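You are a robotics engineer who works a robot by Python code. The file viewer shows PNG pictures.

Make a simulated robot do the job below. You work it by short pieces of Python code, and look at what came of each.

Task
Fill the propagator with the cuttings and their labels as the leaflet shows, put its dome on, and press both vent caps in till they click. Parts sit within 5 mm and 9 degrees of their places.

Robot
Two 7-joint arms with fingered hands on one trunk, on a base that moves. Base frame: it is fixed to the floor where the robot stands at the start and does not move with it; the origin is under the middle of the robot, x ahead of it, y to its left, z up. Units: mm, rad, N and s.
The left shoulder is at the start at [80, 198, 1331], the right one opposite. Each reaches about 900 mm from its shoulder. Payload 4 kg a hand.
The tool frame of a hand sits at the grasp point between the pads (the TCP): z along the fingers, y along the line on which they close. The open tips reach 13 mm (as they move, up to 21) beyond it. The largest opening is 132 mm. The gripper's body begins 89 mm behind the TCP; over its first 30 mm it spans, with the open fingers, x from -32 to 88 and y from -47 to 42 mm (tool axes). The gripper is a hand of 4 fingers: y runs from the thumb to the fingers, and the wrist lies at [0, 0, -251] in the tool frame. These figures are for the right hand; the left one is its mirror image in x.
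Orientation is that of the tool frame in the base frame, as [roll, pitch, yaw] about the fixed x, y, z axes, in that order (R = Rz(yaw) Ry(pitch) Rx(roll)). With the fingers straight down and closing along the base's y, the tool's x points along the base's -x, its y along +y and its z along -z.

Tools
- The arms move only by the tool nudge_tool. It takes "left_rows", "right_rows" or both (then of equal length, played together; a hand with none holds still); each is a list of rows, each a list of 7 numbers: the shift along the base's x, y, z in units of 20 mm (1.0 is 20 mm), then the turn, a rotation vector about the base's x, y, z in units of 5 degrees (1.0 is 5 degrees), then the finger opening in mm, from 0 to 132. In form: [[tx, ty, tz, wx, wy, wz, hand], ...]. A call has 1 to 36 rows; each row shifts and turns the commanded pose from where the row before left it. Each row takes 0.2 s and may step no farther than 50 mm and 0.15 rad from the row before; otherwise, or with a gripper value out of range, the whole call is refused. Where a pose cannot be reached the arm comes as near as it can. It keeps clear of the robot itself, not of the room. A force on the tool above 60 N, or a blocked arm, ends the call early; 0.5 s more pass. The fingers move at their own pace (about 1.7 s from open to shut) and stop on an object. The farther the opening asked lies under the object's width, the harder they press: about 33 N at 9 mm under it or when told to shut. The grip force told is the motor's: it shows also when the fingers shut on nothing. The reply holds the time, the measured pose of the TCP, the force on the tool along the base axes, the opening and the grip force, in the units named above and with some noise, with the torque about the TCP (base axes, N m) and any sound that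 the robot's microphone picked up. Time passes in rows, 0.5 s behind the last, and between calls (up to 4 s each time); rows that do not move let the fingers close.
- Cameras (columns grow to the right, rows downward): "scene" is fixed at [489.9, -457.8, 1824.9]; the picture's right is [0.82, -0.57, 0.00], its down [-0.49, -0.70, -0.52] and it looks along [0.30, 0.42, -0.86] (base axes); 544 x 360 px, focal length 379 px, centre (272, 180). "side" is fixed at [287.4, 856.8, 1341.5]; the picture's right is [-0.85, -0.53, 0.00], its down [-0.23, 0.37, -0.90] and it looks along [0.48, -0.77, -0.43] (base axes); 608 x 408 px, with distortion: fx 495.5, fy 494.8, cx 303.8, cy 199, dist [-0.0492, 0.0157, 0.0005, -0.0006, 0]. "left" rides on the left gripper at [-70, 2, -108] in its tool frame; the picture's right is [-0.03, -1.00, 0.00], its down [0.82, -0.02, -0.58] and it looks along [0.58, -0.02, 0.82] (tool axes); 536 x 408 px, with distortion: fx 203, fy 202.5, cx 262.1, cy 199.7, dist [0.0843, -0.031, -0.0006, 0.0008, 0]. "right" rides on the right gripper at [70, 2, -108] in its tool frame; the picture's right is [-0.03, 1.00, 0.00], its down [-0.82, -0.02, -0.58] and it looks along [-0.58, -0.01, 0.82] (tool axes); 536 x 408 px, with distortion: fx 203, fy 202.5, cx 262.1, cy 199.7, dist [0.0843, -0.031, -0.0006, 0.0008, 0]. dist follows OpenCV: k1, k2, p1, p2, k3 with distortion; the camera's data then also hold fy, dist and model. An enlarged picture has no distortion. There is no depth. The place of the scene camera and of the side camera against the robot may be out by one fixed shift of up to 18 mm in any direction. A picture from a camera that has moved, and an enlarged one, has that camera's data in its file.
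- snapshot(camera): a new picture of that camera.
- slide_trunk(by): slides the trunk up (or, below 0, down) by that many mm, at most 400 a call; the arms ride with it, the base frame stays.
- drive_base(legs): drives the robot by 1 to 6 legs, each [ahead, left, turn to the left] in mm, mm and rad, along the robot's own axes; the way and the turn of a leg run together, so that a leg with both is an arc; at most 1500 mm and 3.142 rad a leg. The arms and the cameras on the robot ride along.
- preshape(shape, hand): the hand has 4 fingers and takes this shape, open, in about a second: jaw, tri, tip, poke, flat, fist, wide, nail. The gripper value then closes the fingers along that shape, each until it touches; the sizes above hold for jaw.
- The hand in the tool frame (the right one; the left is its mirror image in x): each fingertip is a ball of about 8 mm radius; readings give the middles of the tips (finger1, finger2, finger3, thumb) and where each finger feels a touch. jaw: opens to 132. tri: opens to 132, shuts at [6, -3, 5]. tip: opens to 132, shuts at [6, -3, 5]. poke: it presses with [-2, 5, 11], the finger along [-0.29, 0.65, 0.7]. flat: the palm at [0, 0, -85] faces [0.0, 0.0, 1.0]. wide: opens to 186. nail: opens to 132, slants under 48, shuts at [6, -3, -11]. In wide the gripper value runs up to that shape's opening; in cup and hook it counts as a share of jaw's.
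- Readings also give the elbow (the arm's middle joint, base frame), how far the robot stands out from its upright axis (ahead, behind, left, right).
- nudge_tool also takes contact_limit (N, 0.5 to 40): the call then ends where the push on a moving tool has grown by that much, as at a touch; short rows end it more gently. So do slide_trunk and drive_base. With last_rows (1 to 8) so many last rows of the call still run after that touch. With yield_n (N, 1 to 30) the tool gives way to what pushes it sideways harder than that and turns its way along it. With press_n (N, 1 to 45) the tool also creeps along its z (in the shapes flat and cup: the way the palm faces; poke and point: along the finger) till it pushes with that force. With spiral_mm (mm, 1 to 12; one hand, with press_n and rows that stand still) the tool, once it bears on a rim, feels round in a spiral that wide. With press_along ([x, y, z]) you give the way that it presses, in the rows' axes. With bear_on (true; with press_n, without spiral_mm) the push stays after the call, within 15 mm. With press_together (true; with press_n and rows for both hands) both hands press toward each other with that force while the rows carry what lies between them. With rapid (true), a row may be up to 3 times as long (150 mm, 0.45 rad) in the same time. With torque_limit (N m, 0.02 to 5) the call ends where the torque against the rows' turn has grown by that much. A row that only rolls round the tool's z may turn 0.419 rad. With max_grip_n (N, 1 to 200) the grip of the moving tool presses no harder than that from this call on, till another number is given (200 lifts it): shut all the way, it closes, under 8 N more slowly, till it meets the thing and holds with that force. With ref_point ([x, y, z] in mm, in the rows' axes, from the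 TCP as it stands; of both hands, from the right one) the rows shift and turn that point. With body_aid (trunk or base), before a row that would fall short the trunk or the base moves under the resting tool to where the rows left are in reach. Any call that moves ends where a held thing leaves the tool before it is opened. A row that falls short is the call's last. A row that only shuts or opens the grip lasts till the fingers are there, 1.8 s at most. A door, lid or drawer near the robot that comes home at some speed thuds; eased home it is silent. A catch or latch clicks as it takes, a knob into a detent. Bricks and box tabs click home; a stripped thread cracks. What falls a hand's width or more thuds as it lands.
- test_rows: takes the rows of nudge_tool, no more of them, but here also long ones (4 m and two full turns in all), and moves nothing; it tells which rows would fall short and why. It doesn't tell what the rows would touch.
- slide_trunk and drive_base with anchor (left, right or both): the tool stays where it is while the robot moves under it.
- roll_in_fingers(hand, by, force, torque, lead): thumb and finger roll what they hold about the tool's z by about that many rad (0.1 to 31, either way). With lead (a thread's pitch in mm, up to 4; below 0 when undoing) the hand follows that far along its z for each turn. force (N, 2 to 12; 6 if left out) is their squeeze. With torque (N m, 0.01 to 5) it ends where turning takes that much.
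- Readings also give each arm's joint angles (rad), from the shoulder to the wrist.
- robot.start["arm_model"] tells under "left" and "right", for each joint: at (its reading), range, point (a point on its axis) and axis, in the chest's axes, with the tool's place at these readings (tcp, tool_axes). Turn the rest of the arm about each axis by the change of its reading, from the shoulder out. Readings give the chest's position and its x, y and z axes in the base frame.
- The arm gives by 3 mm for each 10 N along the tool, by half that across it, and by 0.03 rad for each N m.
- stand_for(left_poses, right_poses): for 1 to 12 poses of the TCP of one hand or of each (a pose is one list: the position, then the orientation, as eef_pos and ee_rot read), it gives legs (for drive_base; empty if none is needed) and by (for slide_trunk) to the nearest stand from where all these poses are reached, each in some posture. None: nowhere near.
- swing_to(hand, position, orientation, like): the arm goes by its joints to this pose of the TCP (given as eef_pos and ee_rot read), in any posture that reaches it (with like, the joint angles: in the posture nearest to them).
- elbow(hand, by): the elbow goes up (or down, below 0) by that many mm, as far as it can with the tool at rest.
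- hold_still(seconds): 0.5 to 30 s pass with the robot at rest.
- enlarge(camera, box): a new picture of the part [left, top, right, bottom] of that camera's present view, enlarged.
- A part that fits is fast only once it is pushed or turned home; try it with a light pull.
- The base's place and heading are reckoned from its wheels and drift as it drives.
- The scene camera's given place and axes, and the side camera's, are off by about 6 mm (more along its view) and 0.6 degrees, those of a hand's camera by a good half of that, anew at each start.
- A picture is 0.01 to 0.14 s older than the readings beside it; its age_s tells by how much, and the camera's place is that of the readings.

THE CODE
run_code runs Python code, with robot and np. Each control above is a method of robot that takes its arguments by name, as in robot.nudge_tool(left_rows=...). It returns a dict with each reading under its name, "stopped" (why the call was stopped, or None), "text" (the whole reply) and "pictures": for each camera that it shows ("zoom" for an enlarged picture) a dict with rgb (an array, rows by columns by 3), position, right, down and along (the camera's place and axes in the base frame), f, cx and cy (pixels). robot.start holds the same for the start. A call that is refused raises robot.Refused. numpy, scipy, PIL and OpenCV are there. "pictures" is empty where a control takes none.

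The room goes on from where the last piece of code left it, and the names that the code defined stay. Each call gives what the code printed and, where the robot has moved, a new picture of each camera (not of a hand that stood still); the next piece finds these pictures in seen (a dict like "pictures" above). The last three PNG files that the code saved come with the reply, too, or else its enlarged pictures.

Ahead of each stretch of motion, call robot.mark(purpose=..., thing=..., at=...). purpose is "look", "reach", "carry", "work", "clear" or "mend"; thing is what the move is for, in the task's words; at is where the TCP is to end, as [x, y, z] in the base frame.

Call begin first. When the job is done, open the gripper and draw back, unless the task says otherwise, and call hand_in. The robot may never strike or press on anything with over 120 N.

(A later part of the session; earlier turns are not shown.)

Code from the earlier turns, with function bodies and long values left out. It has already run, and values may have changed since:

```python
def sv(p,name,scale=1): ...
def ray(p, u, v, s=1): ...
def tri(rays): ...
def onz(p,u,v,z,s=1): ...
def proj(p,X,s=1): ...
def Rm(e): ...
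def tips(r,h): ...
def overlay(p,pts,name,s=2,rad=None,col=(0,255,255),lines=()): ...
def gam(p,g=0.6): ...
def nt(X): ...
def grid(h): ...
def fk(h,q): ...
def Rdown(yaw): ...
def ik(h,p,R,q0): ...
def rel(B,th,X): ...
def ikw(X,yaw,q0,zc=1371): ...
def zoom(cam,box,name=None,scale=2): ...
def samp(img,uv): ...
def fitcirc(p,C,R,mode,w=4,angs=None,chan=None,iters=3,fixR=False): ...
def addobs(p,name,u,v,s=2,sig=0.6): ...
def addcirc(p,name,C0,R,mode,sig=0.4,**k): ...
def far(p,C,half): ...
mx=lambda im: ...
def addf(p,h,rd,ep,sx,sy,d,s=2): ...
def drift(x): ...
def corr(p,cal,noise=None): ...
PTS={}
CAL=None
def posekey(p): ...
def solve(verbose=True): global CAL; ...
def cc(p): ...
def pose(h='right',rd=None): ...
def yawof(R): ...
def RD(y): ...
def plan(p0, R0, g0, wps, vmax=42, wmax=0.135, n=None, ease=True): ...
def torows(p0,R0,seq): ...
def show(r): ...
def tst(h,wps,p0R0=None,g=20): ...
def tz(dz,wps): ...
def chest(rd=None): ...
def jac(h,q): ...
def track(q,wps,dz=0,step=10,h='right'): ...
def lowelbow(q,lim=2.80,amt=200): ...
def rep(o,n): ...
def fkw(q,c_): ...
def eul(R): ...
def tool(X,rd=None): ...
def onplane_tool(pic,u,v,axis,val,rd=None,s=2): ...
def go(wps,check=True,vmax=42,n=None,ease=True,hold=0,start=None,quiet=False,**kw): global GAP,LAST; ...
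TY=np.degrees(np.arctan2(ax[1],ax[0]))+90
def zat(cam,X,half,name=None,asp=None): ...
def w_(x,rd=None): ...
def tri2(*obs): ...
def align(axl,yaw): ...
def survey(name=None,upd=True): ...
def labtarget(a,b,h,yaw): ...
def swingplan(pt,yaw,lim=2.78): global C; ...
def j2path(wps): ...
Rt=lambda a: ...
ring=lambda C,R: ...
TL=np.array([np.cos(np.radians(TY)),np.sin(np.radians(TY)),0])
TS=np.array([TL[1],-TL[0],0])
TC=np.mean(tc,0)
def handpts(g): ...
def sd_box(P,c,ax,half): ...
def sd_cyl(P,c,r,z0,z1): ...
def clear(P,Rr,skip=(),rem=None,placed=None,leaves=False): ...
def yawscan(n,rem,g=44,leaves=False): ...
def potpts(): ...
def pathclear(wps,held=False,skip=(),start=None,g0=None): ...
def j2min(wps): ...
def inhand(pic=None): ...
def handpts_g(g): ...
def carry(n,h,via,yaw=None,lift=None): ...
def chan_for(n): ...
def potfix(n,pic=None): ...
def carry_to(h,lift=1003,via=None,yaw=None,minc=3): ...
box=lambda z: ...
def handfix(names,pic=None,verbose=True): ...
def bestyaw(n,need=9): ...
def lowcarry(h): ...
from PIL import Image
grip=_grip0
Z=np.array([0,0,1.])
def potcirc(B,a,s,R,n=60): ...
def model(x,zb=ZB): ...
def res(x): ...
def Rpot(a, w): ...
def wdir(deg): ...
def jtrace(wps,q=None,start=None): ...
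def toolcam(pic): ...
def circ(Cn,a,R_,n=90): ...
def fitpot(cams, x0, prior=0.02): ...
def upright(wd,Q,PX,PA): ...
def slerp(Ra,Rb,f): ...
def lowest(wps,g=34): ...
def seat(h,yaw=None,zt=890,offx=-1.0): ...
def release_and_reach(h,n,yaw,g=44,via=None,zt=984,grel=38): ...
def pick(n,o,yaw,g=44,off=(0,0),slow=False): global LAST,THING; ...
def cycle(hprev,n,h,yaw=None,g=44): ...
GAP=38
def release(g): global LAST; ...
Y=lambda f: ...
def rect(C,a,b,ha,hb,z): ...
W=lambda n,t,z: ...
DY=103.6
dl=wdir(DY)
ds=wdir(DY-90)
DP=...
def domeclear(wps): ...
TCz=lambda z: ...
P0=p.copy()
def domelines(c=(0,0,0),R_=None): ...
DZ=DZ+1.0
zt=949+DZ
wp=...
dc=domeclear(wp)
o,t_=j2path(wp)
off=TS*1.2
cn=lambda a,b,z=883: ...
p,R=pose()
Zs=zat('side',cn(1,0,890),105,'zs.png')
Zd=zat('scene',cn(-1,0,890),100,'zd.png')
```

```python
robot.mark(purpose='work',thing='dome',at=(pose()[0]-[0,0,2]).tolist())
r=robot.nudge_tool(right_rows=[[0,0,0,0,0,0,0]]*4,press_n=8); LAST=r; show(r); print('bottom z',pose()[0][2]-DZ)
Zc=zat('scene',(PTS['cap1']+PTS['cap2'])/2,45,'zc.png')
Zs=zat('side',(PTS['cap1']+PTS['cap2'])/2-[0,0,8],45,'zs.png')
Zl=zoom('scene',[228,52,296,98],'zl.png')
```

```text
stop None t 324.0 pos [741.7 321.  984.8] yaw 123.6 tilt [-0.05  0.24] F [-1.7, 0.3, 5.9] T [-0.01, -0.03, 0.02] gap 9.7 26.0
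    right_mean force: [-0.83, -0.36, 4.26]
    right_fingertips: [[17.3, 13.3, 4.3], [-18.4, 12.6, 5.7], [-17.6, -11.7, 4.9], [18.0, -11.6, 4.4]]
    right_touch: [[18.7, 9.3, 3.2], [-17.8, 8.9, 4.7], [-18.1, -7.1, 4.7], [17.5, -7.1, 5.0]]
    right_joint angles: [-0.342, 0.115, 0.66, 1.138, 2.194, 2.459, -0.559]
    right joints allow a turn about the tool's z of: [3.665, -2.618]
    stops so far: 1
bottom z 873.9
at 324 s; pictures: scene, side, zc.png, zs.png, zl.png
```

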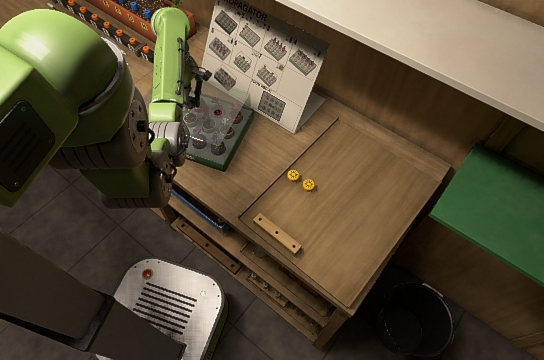

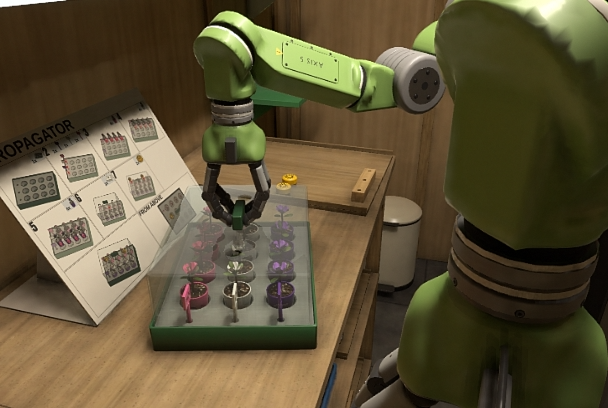

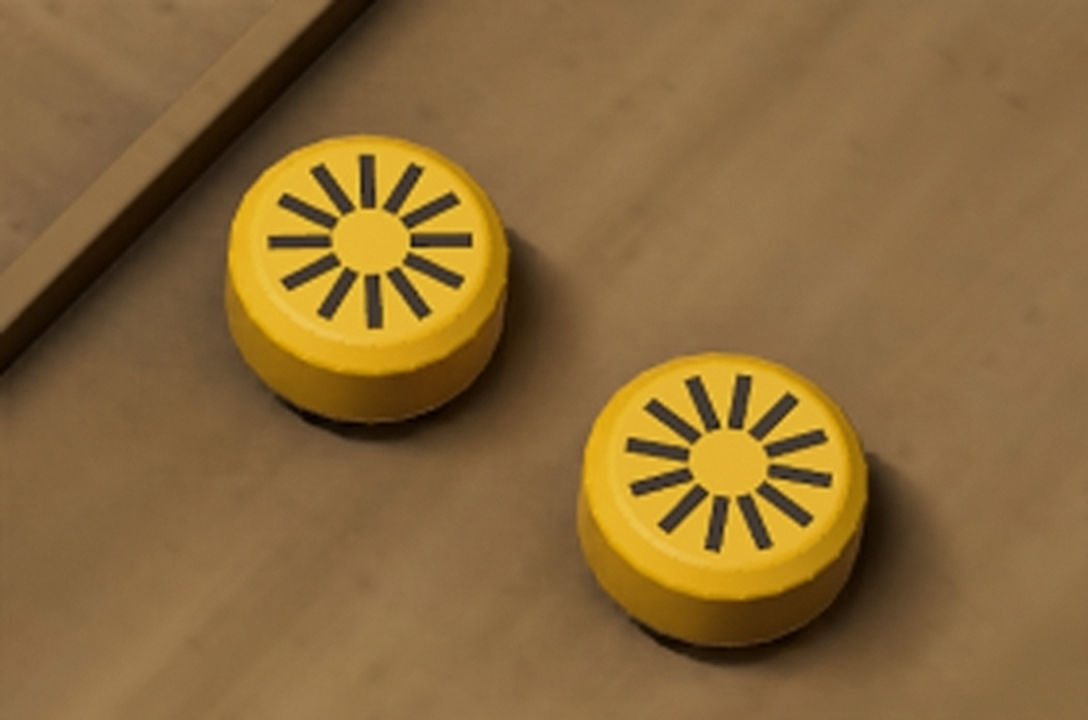

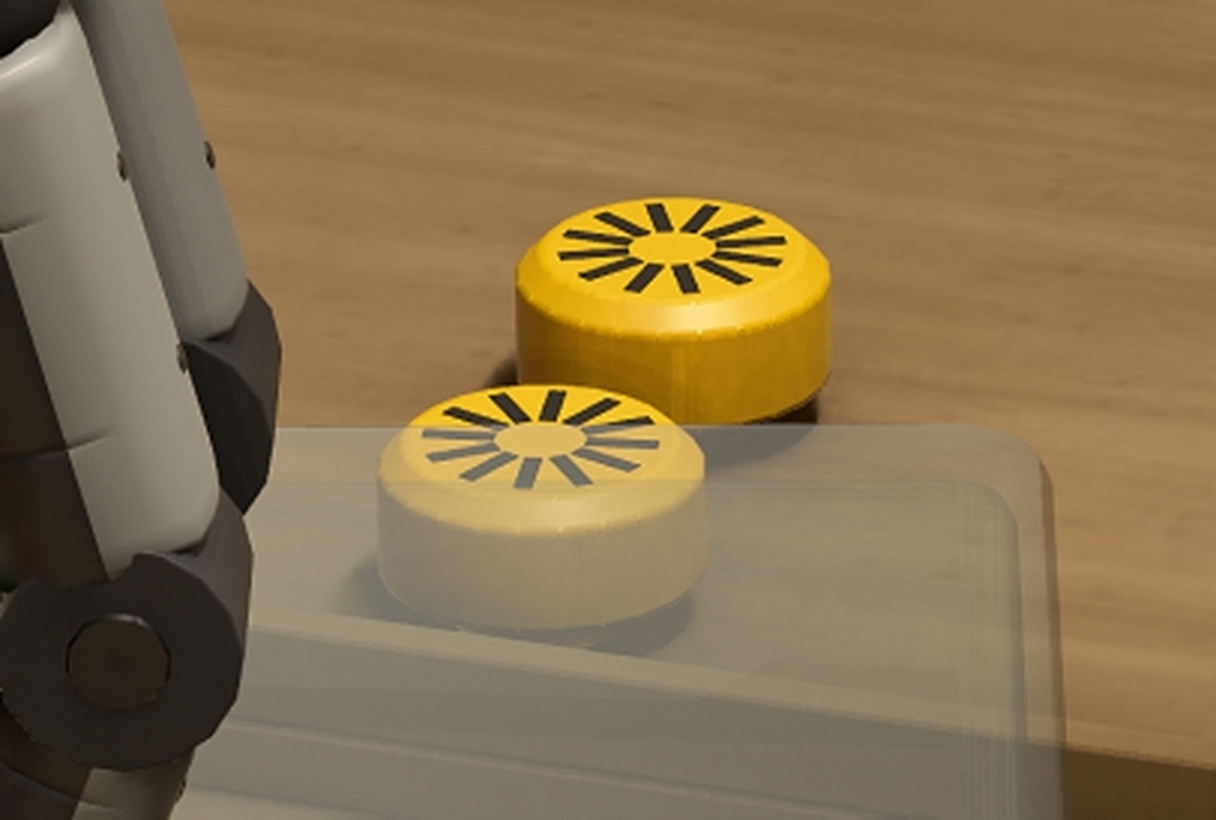

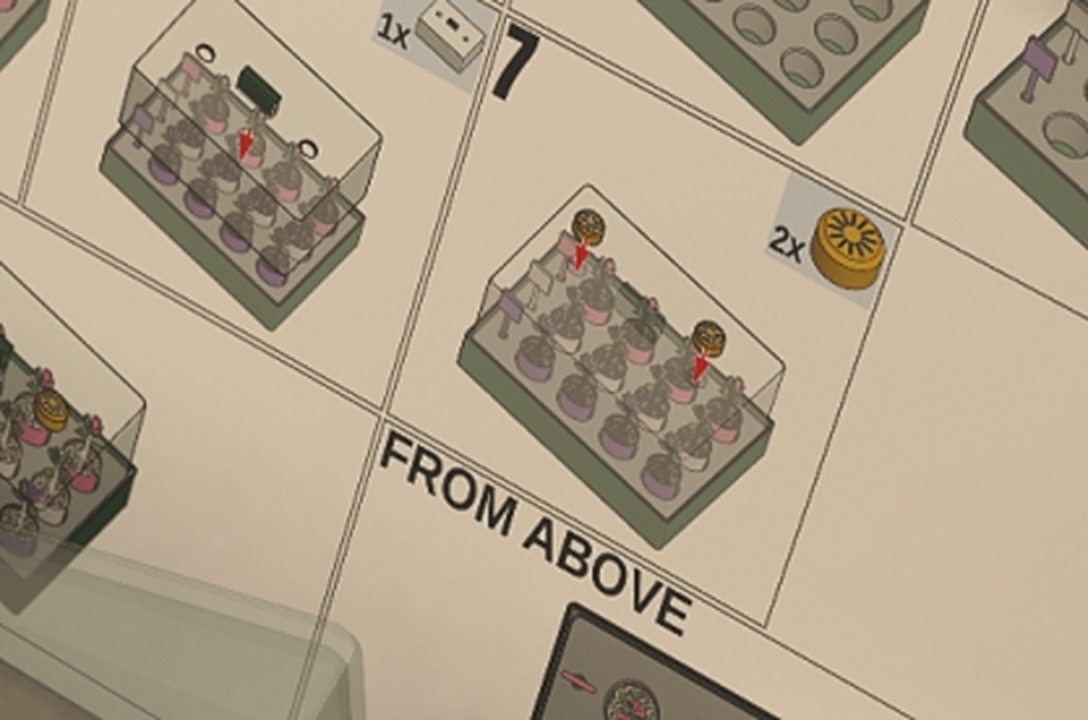

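```python
qc=cc(Zc); qs=cc(Zs)
C1,e1=tri([ray(qc,371,241,2),ray(qs,541,439,2)]); C2,e2=tri([ray(qc,728,462,2),ray(qs,672,248,2)]); print(C1,e1,C2,e2)
sl={1:[(367,155),(418,167),(457,198),(472,240),(462,282),(425,317),(375,327),(325,318),(285,285),(269,243),(281,200),(317,167)],2:[(744,376),(793,399),(825,437),(831,481),(808,521),(766,547),(712,550),(664,528),(631,488),(627,444),(649,404),(693,378)]}
PH={}
for k,C_ in ((1,C1),(2,C2)):
    P=np.array([onz(qc,u,v,C_[2],2) for u,v in sl[k]]); d=P-P.mean(0); a=np.arctan2(d[:,1],d[:,0]); PH[k]=np.degrees(np.angle(np.exp(12j*a).mean())/12); print(k,'phase',PH[k],'R slots',np.linalg.norm(d,axis=1).mean())
dep=(C2-qs['position'])@qs['along']; s_=dep/qs['f']/2; el=np.arcsin(-(ray(qs,672,330,2)[1][2])); print('dia',315*s_,'wall',(370-275)*s_/np.cos(el),'chamfer',(275-248)*s_/np.cos(el))
print('lip inner foot',nt(np.array([onz(qc,u,v,849.5,2) for u,v in((0,372),(375,0))])), 'lip top',[nt(onz(qc,0,335,z,2)) for z in (853,856,859)],nt(C1))
Zv=zat('side',TCz(964)+TL*90,40,'zv.png'); Zv2=zat('scene',TCz(964)-TL*90,40,'zv2.png')
Zh=zoom('right',[200,200,335,300],'zh.png')
```

```text
[885.03 -10.88 869.75] [0.0, 0.0] [902.39 -62.52 869.77] [0.1, 0.1]
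1 phase -4.024800376661817 R slots 12.902049782237121
2 phase 12.960133575539801 R slots 12.834916735316199
dia 35.68503749825973 wall 11.738181293219277 chamfer 3.336114683336005
lip inner foot [[ 197.58 -223.53  849.5 ]
 [ 273.58 -226.13  849.5 ]] lip top [array([[ 200.24, -221.34,  853.  ]]), array([[ 198.79, -222.44,  856.  ]]), array([[ 197.33, -223.54,  859.  ]])] [[ 232.86 -255.3   869.75]]
at 324 s; pictures: zv.png, zv2.png, zh.png
```

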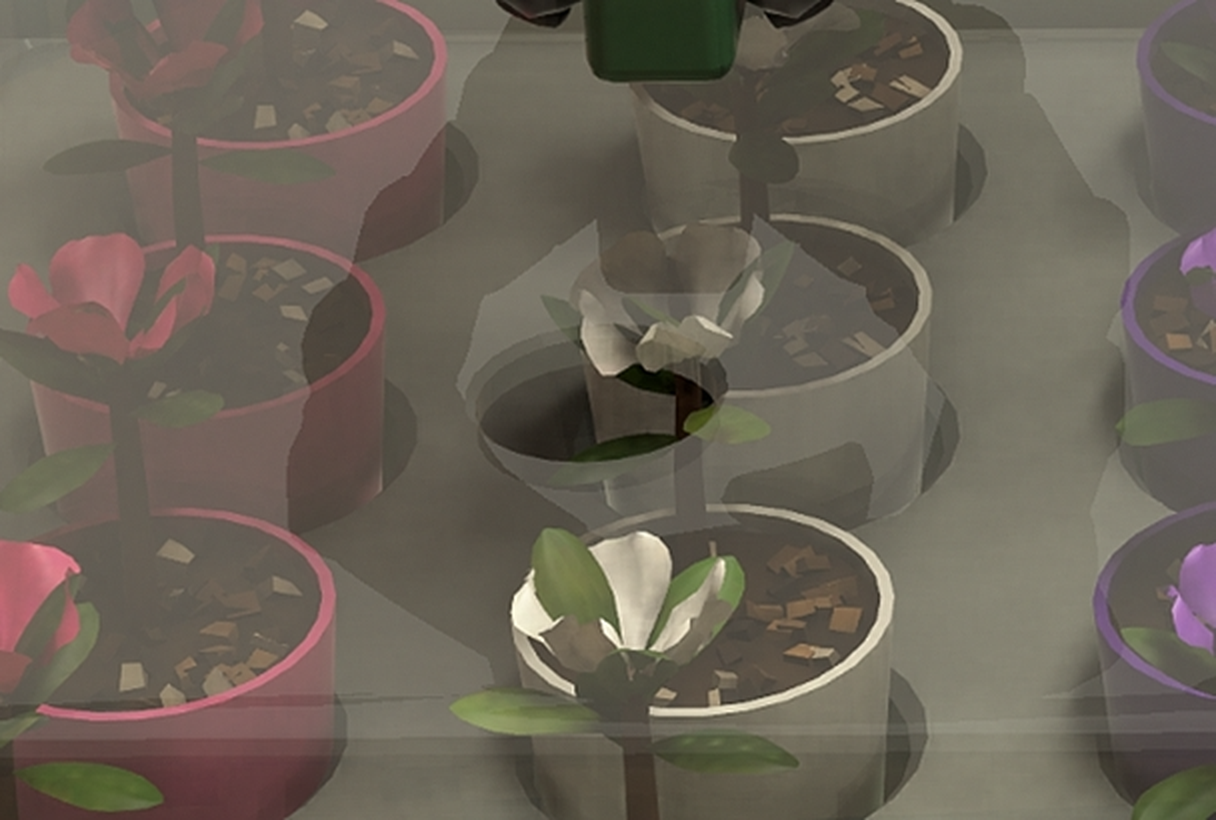

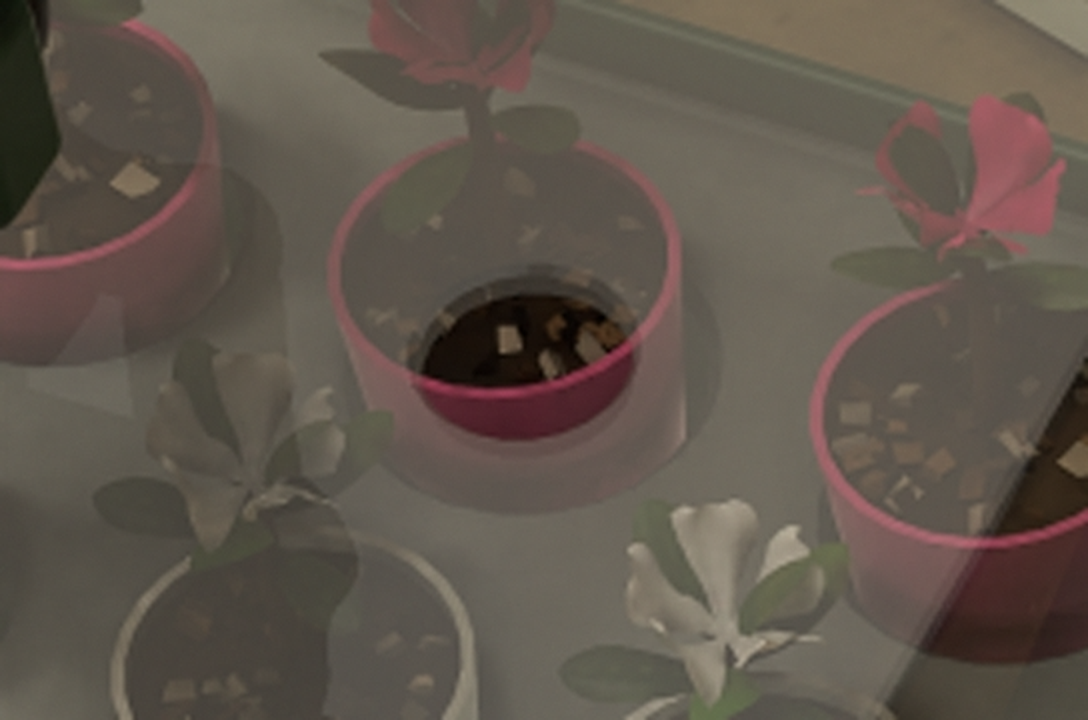

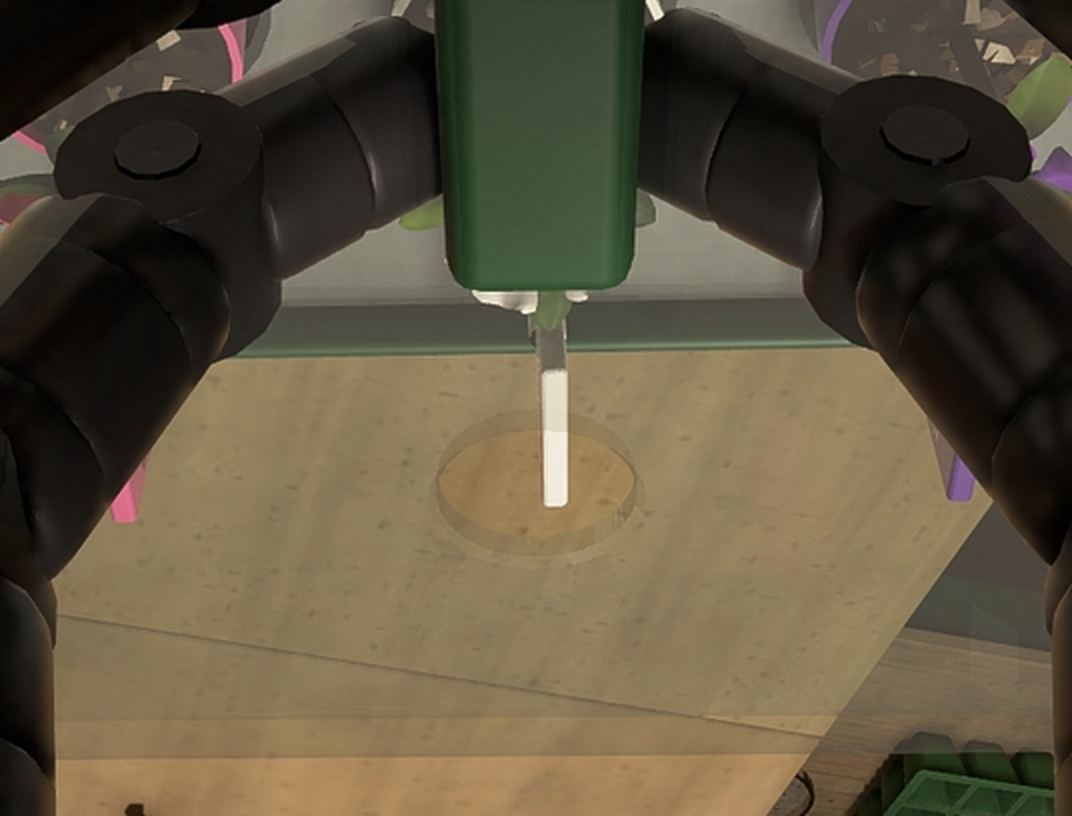

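```python
DOME_HOME=False
VA=[onz(cc(Zv),597,412,962,2),onz(corr(Zh,CAL),538,482,962,2)]; print('vent1',VA,tri([ray(cc(Zv),597,412,2),ray(corr(Zh,CAL),538,482,2)]))
VB=onz(cc(Zv2),526,366,962,2); print('vent2',VB,[(np.round((v-TC)@TL,1),np.round((v-TC)@TS,1)) for v in VA+[VB]])
PTS['cap1']=C1; PTS['cap2']=C2
p,R=pose(); c=C1; d=np.r_[(c-p)[:2],0]; d/=np.linalg.norm(d)
def domegap(wps,g0=None,extra=()):
    p0,R0=pose(); seq=plan(p0,R0,GAP if g0 is None else g0,[(np.array(p,float),RD(y),g) for p,y,g in wps],n=90,ease=False); out={}
    for p,R,g in seq:
        H,Rr=handpts(max(g,18)); H=np.r_[H,[[0,0,16.]]] if g<5 else H; Rr=np.r_[Rr,12] if g<5 else Rr; W=p+H@R.T
        for k,v in (('dome',sd_box(W,TCz(919),np.array([TL,TS,Z]),[153,115,45.5])),('handle',sd_box(W,TCz(977)-TS*0.3,np.array([TL,TS,Z]),[30,8,13.5])),*[(n,sd_cyl(W,X,18,X[2]-20,X[2])) for n,X in extra]):
            m=float((v-Rr).min())
            if k not in out or m<out[k][0]: out[k]=(round(m,1),p.round(0).tolist())
    return out
wp=[(p+[0,0,18],TY,38),(p-TL*36+[0,0,25],TY-1,42),(np.r_[(p+d*190)[:2],1000],117,48),(np.r_[(c-d*45)[:2],945],109,50),([c[0],c[1],903],108,50)]
dg=domegap(wp,38); b=j2min(wp); print(dg,b); assert min(v[0] for v in dg.values())>4 and 'every' in b[2]
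robot.mark(purpose='clear',thing='dome',at=(p+[0,0,25]).tolist())
release(38)
robot.mark(purpose='reach',thing='vent cap',at=[c[0],c[1],870])
r=go(wp); assert not r['stopped']
Zh=zoom('right',[190,60,340,210]); qh=corr(Zh,CAL); overlay(qh,[C1,C2],'zh.png',lines=[circ(C1,Z,12.9),circ(C1-[0,0,3.3],Z,17.8)])
Zs=zat('side',TCz(930),170,'zs.png')
```

```text
vent1 [array([693.43, 393.68, 962.  ]), array([691.59, 397.94, 962.  ])] (array([692.27, 395.87, 963.56]), [0.6, 0.6])
vent2 [790.83 245.63 962.  ] [(np.float64(88.2), np.float64(1.9)), (np.float64(92.8), np.float64(2.7)), (np.float64(-89.0), np.float64(0.1))]
{'dome': (10.0, [742.0, 321.0, 989.0]), 'handle': (8.9, [742.0, 321.0, 989.0])} (-0.25, 1.0, 'every row is in reach')
stop None t 326.3 pos [741.9 320.4 984.1] yaw 123.6 tilt [-0.02  0.19] F [0.1, 0.8, 0.2] T [-0.01, -0.02, -0.01] gap 38.6 0.1
    right_mean force: [-0.03, -0.19, -0.43]
    right_fingertips: [[17.8, 27.6, 5.5], [-18.5, 27.5, 5.2], [-17.7, -27.5, 5.7], [18.2, -27.4, 4.8]]
    right_joint angles: [-0.342, 0.113, 0.667, 1.138, 2.187, 2.466, -0.564]
    right joints allow a turn about the tool's z of: [3.665, -2.618]
    stops so far: 1
stop None t 329.7 pos [885.3  -8.8 897.9] yaw 108.3 tilt [-0.27  0.15] F [0.3, 0.1, 1.1] T [0.03, 0.01, -0.02] gap 49.2 0.1
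    right_fingertips: [[18.2, 32.3, 4.5], [-17.7, 31.3, 5.0], [-18.3, -32.5, 6.9], [17.5, -33.0, 5.0]]
    right_joint angles: [0.504, -0.106, 0.623, 1.225, 2.389, 2.168, -0.941]
    right joints allow a turn about the tool's z of: [4.014, -2.094]
    stops so far: 1
   err [ 0.27  2.08 -5.1 ] 12 rows
at 330 s; pictures: scene, right, side, zh.png, zs.png
```

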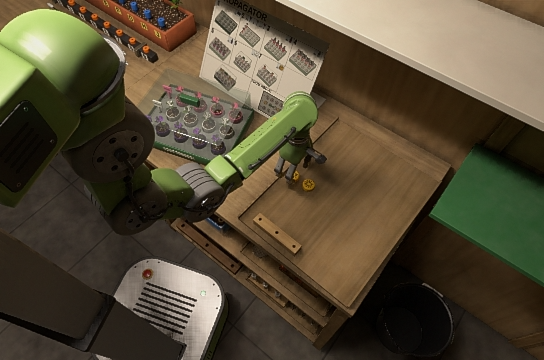

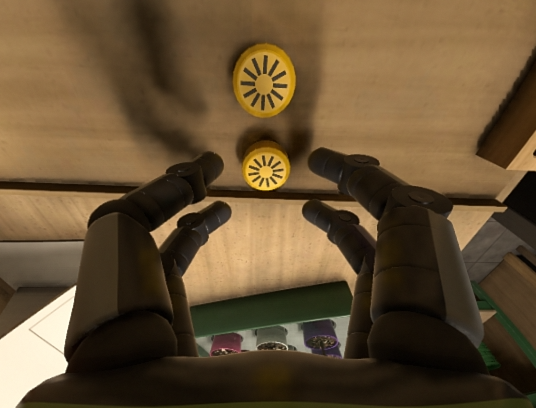

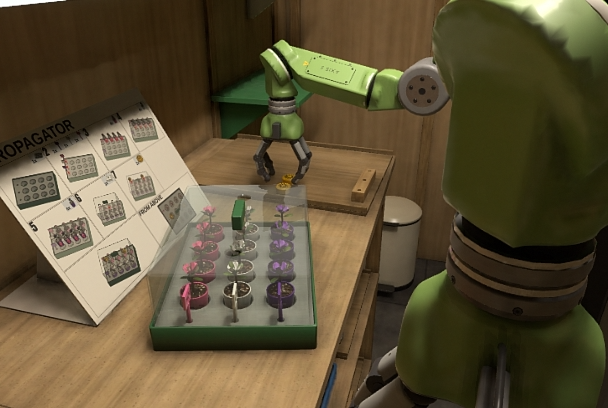

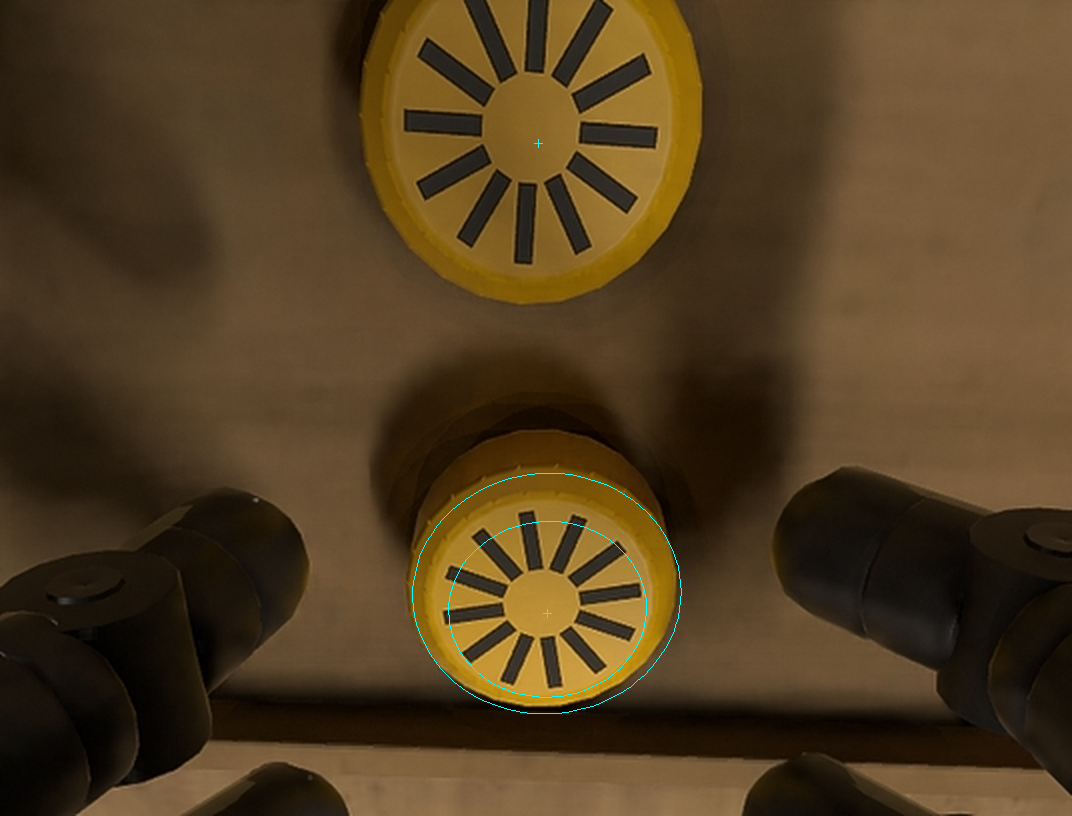

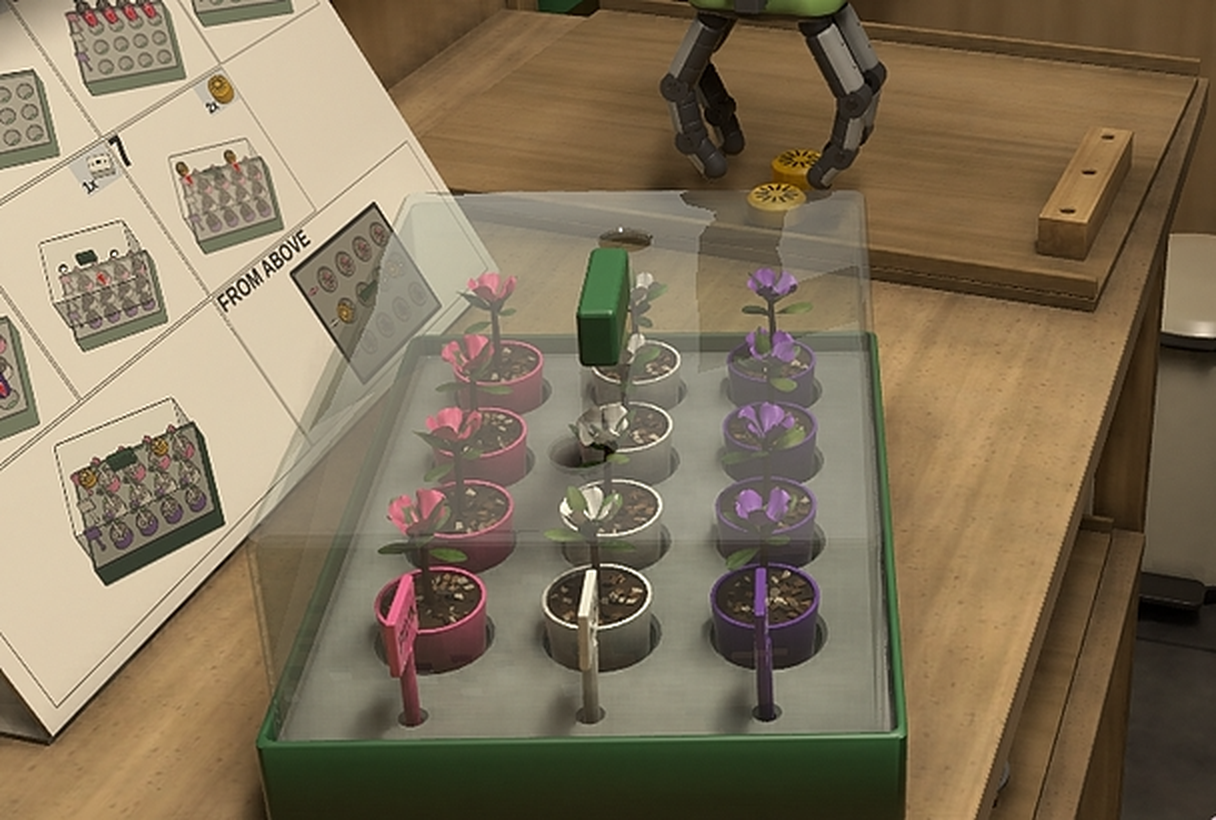

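```python
c=onz(qh,542,604,869.75,2); print(c-C1,tool(c)); c=0.75*c+0.25*C1
r=go([([c[0],c[1],882],108,44),([c[0],c[1],870],108,42)],vmax=12)
assert not r['stopped'] and 'right_touch' not in r['text']
r=grip(0,max_grip_n=16)
Zh=zoom('right',[210,135,325,225],'zh.png'); Zs=zat('side',C1,45,'zs.png'); Zc=zat('scene',C1,45,'zc.png')
```

```text
[ 1.12 -1.16 -0.  ] [[ 3.46  0.1  28.14]]
stop None t 330.9 pos [884.5 -12.8 871.1] yaw 107.7 tilt [ 0.16 -0.19] F [0.0, -0.4, -0.9] T [0.02, 0.01, 0.01] gap 41.7 0.1
    right_fingertips: [[17.9, 28.8, 5.4], [-17.9, 28.5, 5.4], [-17.9, -29.3, 4.8], [17.3, -28.8, 5.7]]
    right_joint angles: [0.506, -0.082, 0.552, 1.204, 2.447, 2.056, -0.869]
    right joints allow a turn about the tool's z of: [3.84, -2.269]
    stops so far: 1
   err [-1.37 -1.05  1.1 ] 4 rows
stop None t 332.4 pos [884.7 -13.  871. ] yaw 107.8 tilt [ 0.27 -0.16] F [-0.3, 0.4, 0.0] T [-0.01, -0.01, -0.02] gap 13.1 16.4
    right_mean force: [-0.19, -0.02, 0.34]
    right_fingertips: [[18.5, 13.8, 3.9], [-18.4, 14.4, 4.2], [-18.3, -14.5, 5.6], [18.6, -9.3, 3.0]]
    right_touch: [[13.4, 11.2, 3.8], [-15.0, 11.7, 8.6], [-15.0, -11.3, 5.5], [15.2, -8.0, 4.5]]
    right_joint angles: [0.506, -0.08, 0.552, 1.204, 2.449, 2.054, -0.869]
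    right joints allow a turn about the tool's z of: [3.84, -2.269]
    stops so far: 1
at 332 s; pictures: scene, right, side, zh.png, zs.png, zc.png
```

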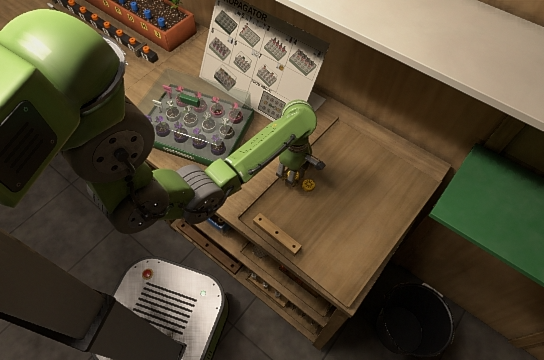

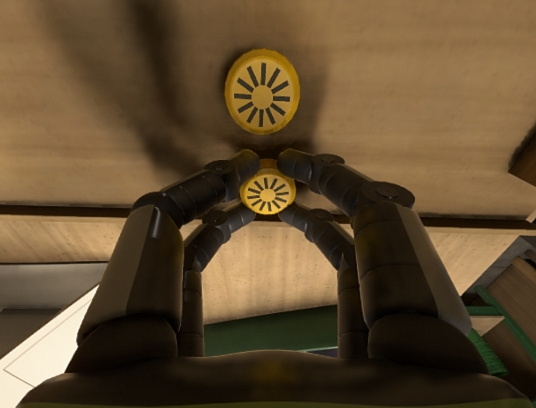

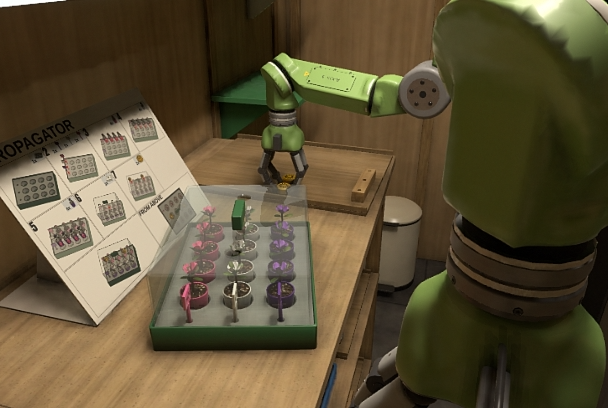

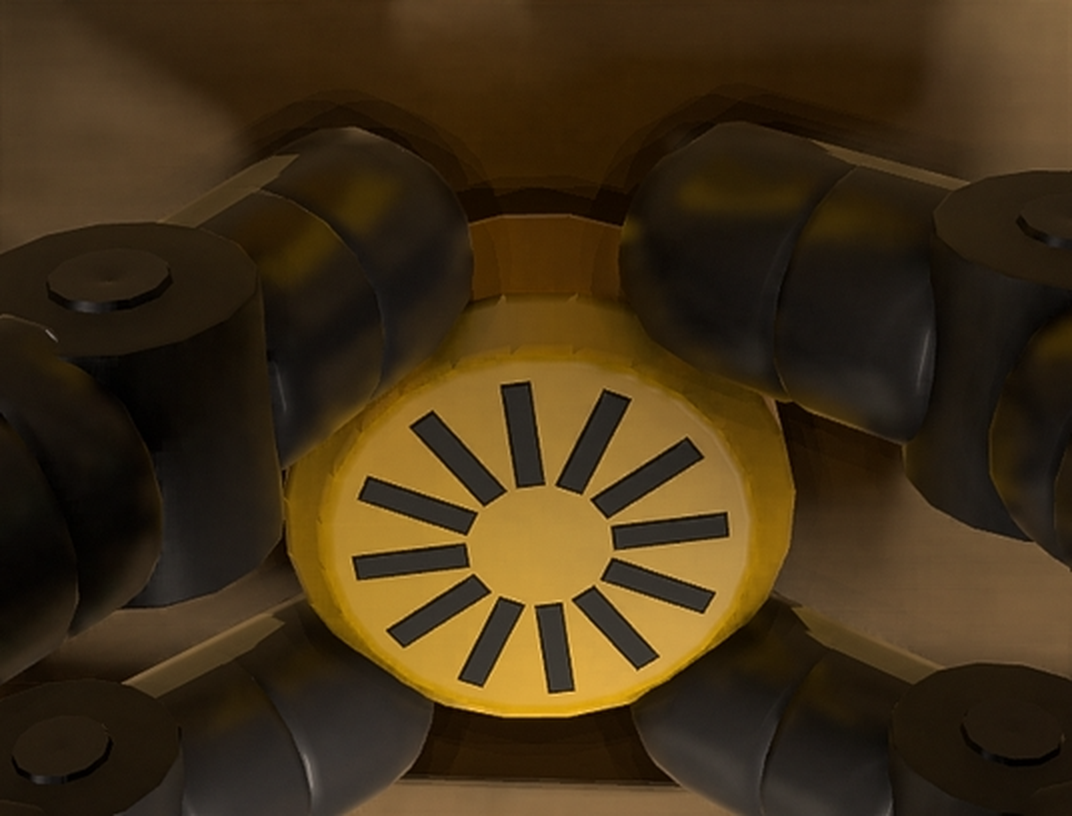

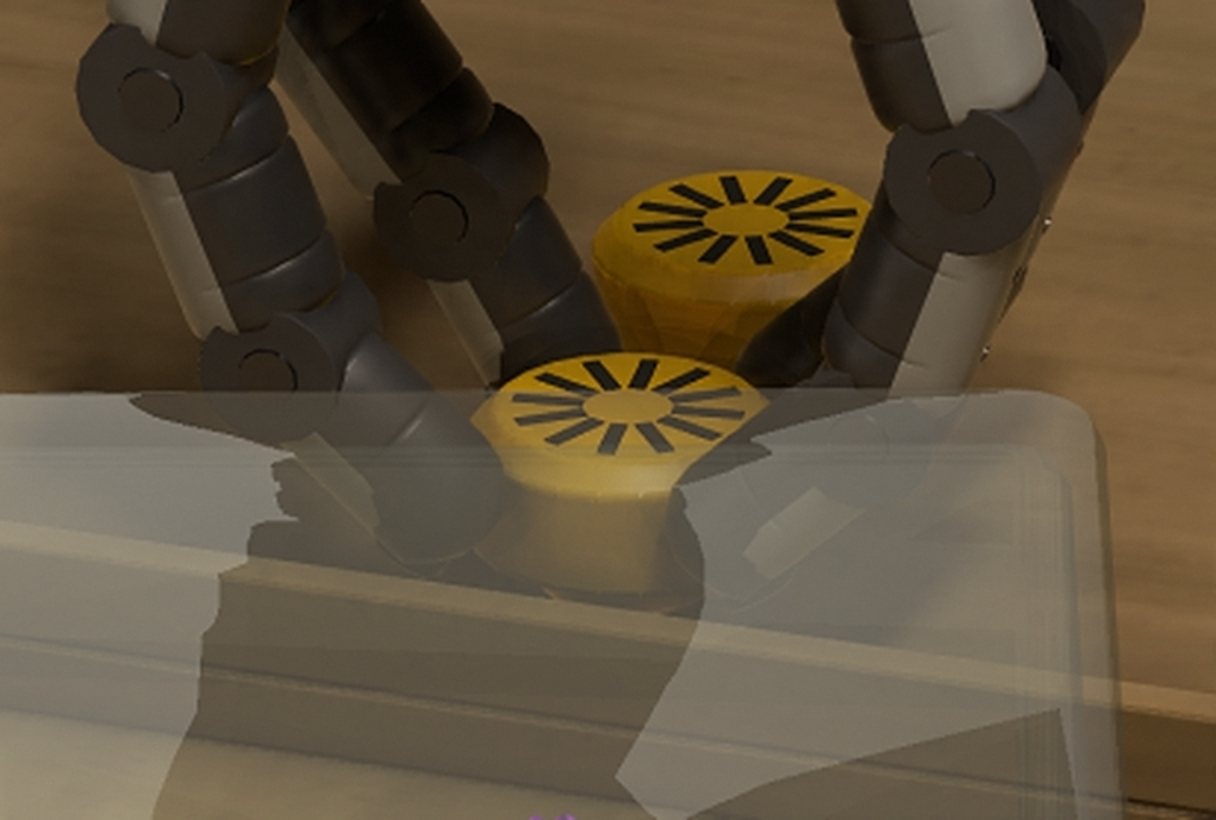

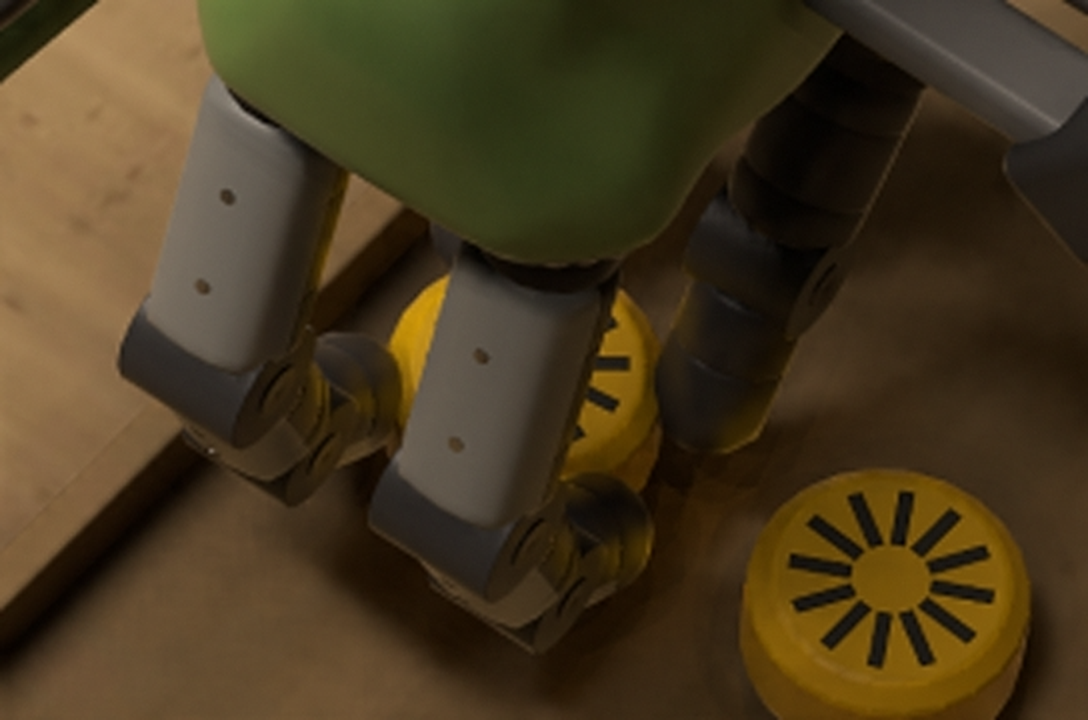

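```python
t=toolcam(Zh); print('cap in hand',onz(t,541,543,1.25,2))
V1g=TCz(963)+TL*90+TS*1.5; V2g=TCz(963)-TL*89.5+TS*0.3
A1=zat('scene',V1g,30); A2=zat('scene',V2g,30); B1=zat('side',V1g,30); B2=zat('side',V2g,30)
ims=[]
for P_,V_ in ((A1,V1g),(A2,V2g),(B1,V1g),(B2,V2g)):
    overlay(cc(P_),[V_],'t.png',s=1,lines=[circ(np.r_[V_[:2],964.3],Z,12),circ(np.r_[V_[:2],960.3],Z,12)]); ims.append(Image.open('t.png').copy())
M=Image.new('RGB',(1216,768))
for im_,xy in zip(ims,((0,0),(608,0),(0,360),(608,360))): M.paste(im_,xy)
M.save('m.png')
```

```text
cap in hand [-0.66 -0.19  1.25]
at 332 s; pictures: t.png, m.png
```

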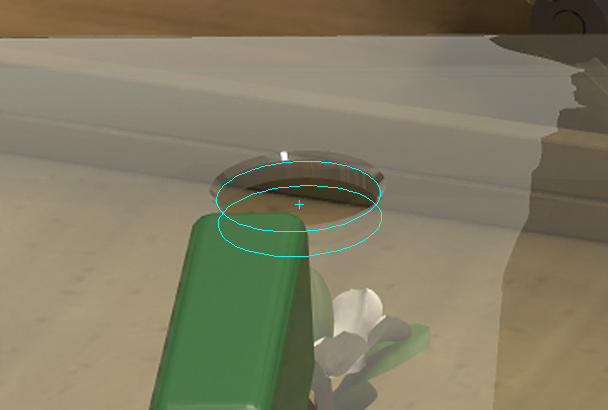

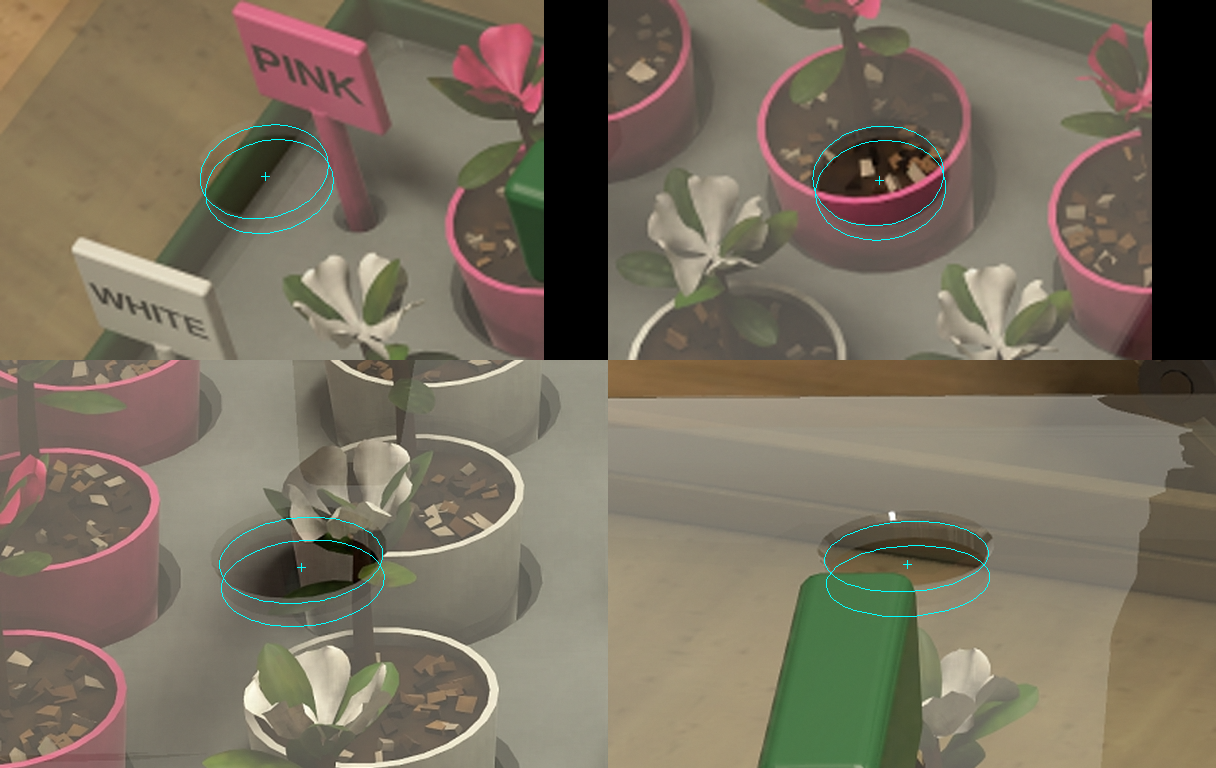

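```python
V1g=np.r_[(V1g+TS*0.3)[:2],965.0]; V2g=np.r_[(V2g+TS*0.3)[:2],965.0]
p,R=pose(); y0=yawof(R); YP=115.7; H=V1g-RD(YP)@np.array([-0.6,0,0]); H[2]=993
d=np.r_[(H-p)[:2],0]; L=np.linalg.norm(d); d/=L
wp=[(p+[0,0,22],y0,0),(np.r_[(p+d*35)[:2],950],y0+1,0),(np.r_[(p+d*150)[:2],1010],y0+3,0),(np.r_[(p+d*(L-140))[:2],1024],y0+6,0),(np.r_[(H-d*42)[:2],1020],YP,0),(np.r_[(H-d*4)[:2],1003],YP,0),(H,YP,0)]
dg=domegap(wp); b=j2min(wp); print(dg,b); assert min(v[0] for v in dg.values() )>-0.5 and dg['handle'][0]>3 and 'every' in b[2]
robot.mark(purpose='carry',thing='vent cap',at=[H[0],H[1],981])
r=go(wp); assert not r['stopped']
def capview(V):
    Zh=zoom('right',[210,120,325,225]); overlay(corr(Zh,CAL),[V],'zh.png',lines=[circ(V,Z,12)])
    Zs=zat('side',V+[0,0,10],36); overlay(cc(Zs),[V],'zs.png',lines=[circ(V,Z,12)])
    Zc=zat('scene',V+[0,0,10],40); overlay(cc(Zc),[V],'zc.png',lines=[circ(V,Z,12)]); return Zh,Zs,Zc
Zh,Zs,Zc=capview(V1g)
```

```text
{'dome': (0.5, [693.0, 395.0, 993.0]), 'handle': (2.9, [718.0, 340.0, 1021.0])} (-0.28, 1.04, 'every row is in reach')
Traceback (most recent call last):
  File "code129", line 6, in <module>
    dg=domegap(wp); b=j2min(wp); print(dg,b); assert min(v[0] for v in dg.values() )>-0.5 and dg['handle'][0]>3 and 'every' in b[2]
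                                                     ^^^^^^^^^^^^^^^^^^^^^^^^^^^^^^^^^^^^^^^^^^^^^^^^^^^^^^^^^^^^^^^^^^^^^^^^^^^^^^
AssertionError
at 332 s; pictures: scene, side
```

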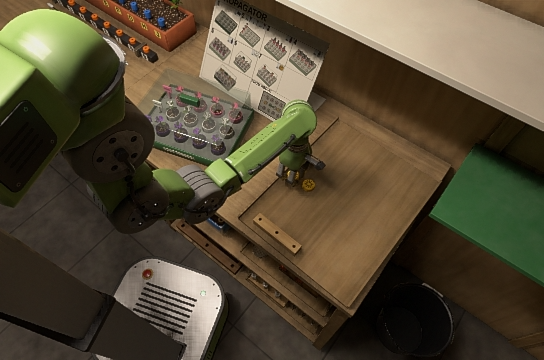

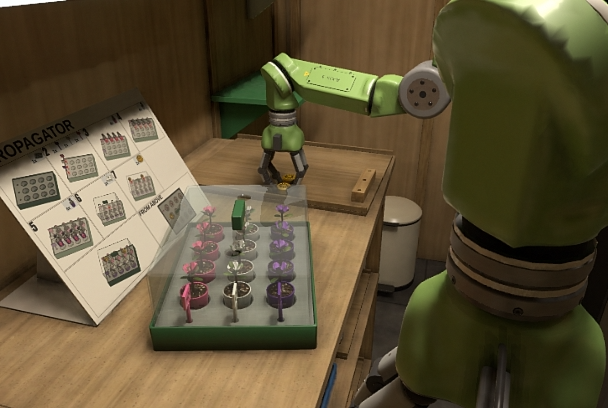

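```python
H[2]=995
wp=[(p+[0,0,22],y0,0),(np.r_[(p+d*35)[:2],952],y0+1,0),(np.r_[(p+d*150)[:2],1016],y0+3,0),(np.r_[(p+d*(L-140))[:2],1032],y0+6,0),(np.r_[(H-d*42)[:2],1028],YP,0),(np.r_[(H-d*4)[:2],1008],YP,0),(H,YP,0)]
dg=domegap(wp); b=j2min(wp); print(dg,b); assert dg['dome'][0]>2 and dg['handle'][0]>8 and 'every' in b[2]
robot.mark(purpose='carry',thing='vent cap',at=[H[0],H[1],981])
r=go(wp); assert not r['stopped']
def capview(V):
    Zh=zoom('right',[210,120,325,225]); overlay(corr(Zh,CAL),[V],'zh.png',lines=[circ(V,Z,12)])
    Zs=zat('side',V+[0,0,10],36); overlay(cc(Zs),[V],'zs.png',lines=[circ(V,Z,12)])
    Zc=zat('scene',V+[0,0,10],40); overlay(cc(Zc),[V],'zc.png',lines=[circ(V,Z,12)]); return Zh,Zs,Zc
Zh,Zs,Zc=capview(V1g)
```

```text
{'dome': (2.5, [693.0, 395.0, 995.0]), 'handle': (10.9, [717.0, 343.0, 1029.0])} (-0.28, 1.05, 'every row is in reach')
stop None t 336.6 pos [693.3 394.3 995.8] yaw 115.8 tilt [0.08 0.04] F [-0.2, -0.3, -0.1] T [0.03, 0.01, 0.01] gap 10.9 16.3
    right_fingertips: [[18.1, 10.9, 3.4], [-17.9, 13.0, 3.7], [-18.3, -14.5, 5.6], [19.3, -4.8, 2.3]]
    right_touch: [[14.0, 8.7, 5.8], [-15.4, 10.9, 6.6], [-15.0, -11.2, 4.6], [16.2, -4.0, 4.6]]
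    right_joint angles: [-0.506, 0.349, 0.449, 1.117, 2.183, 2.464, -0.265]
    right joints allow a turn about the tool's z of: [3.316, -2.967]
    stops so far: 1
   err [ 0.68 -0.27  0.8 ] 15 rows
at 337 s; pictures: scene, right, side, zh.png, zs.png, zc.png
```

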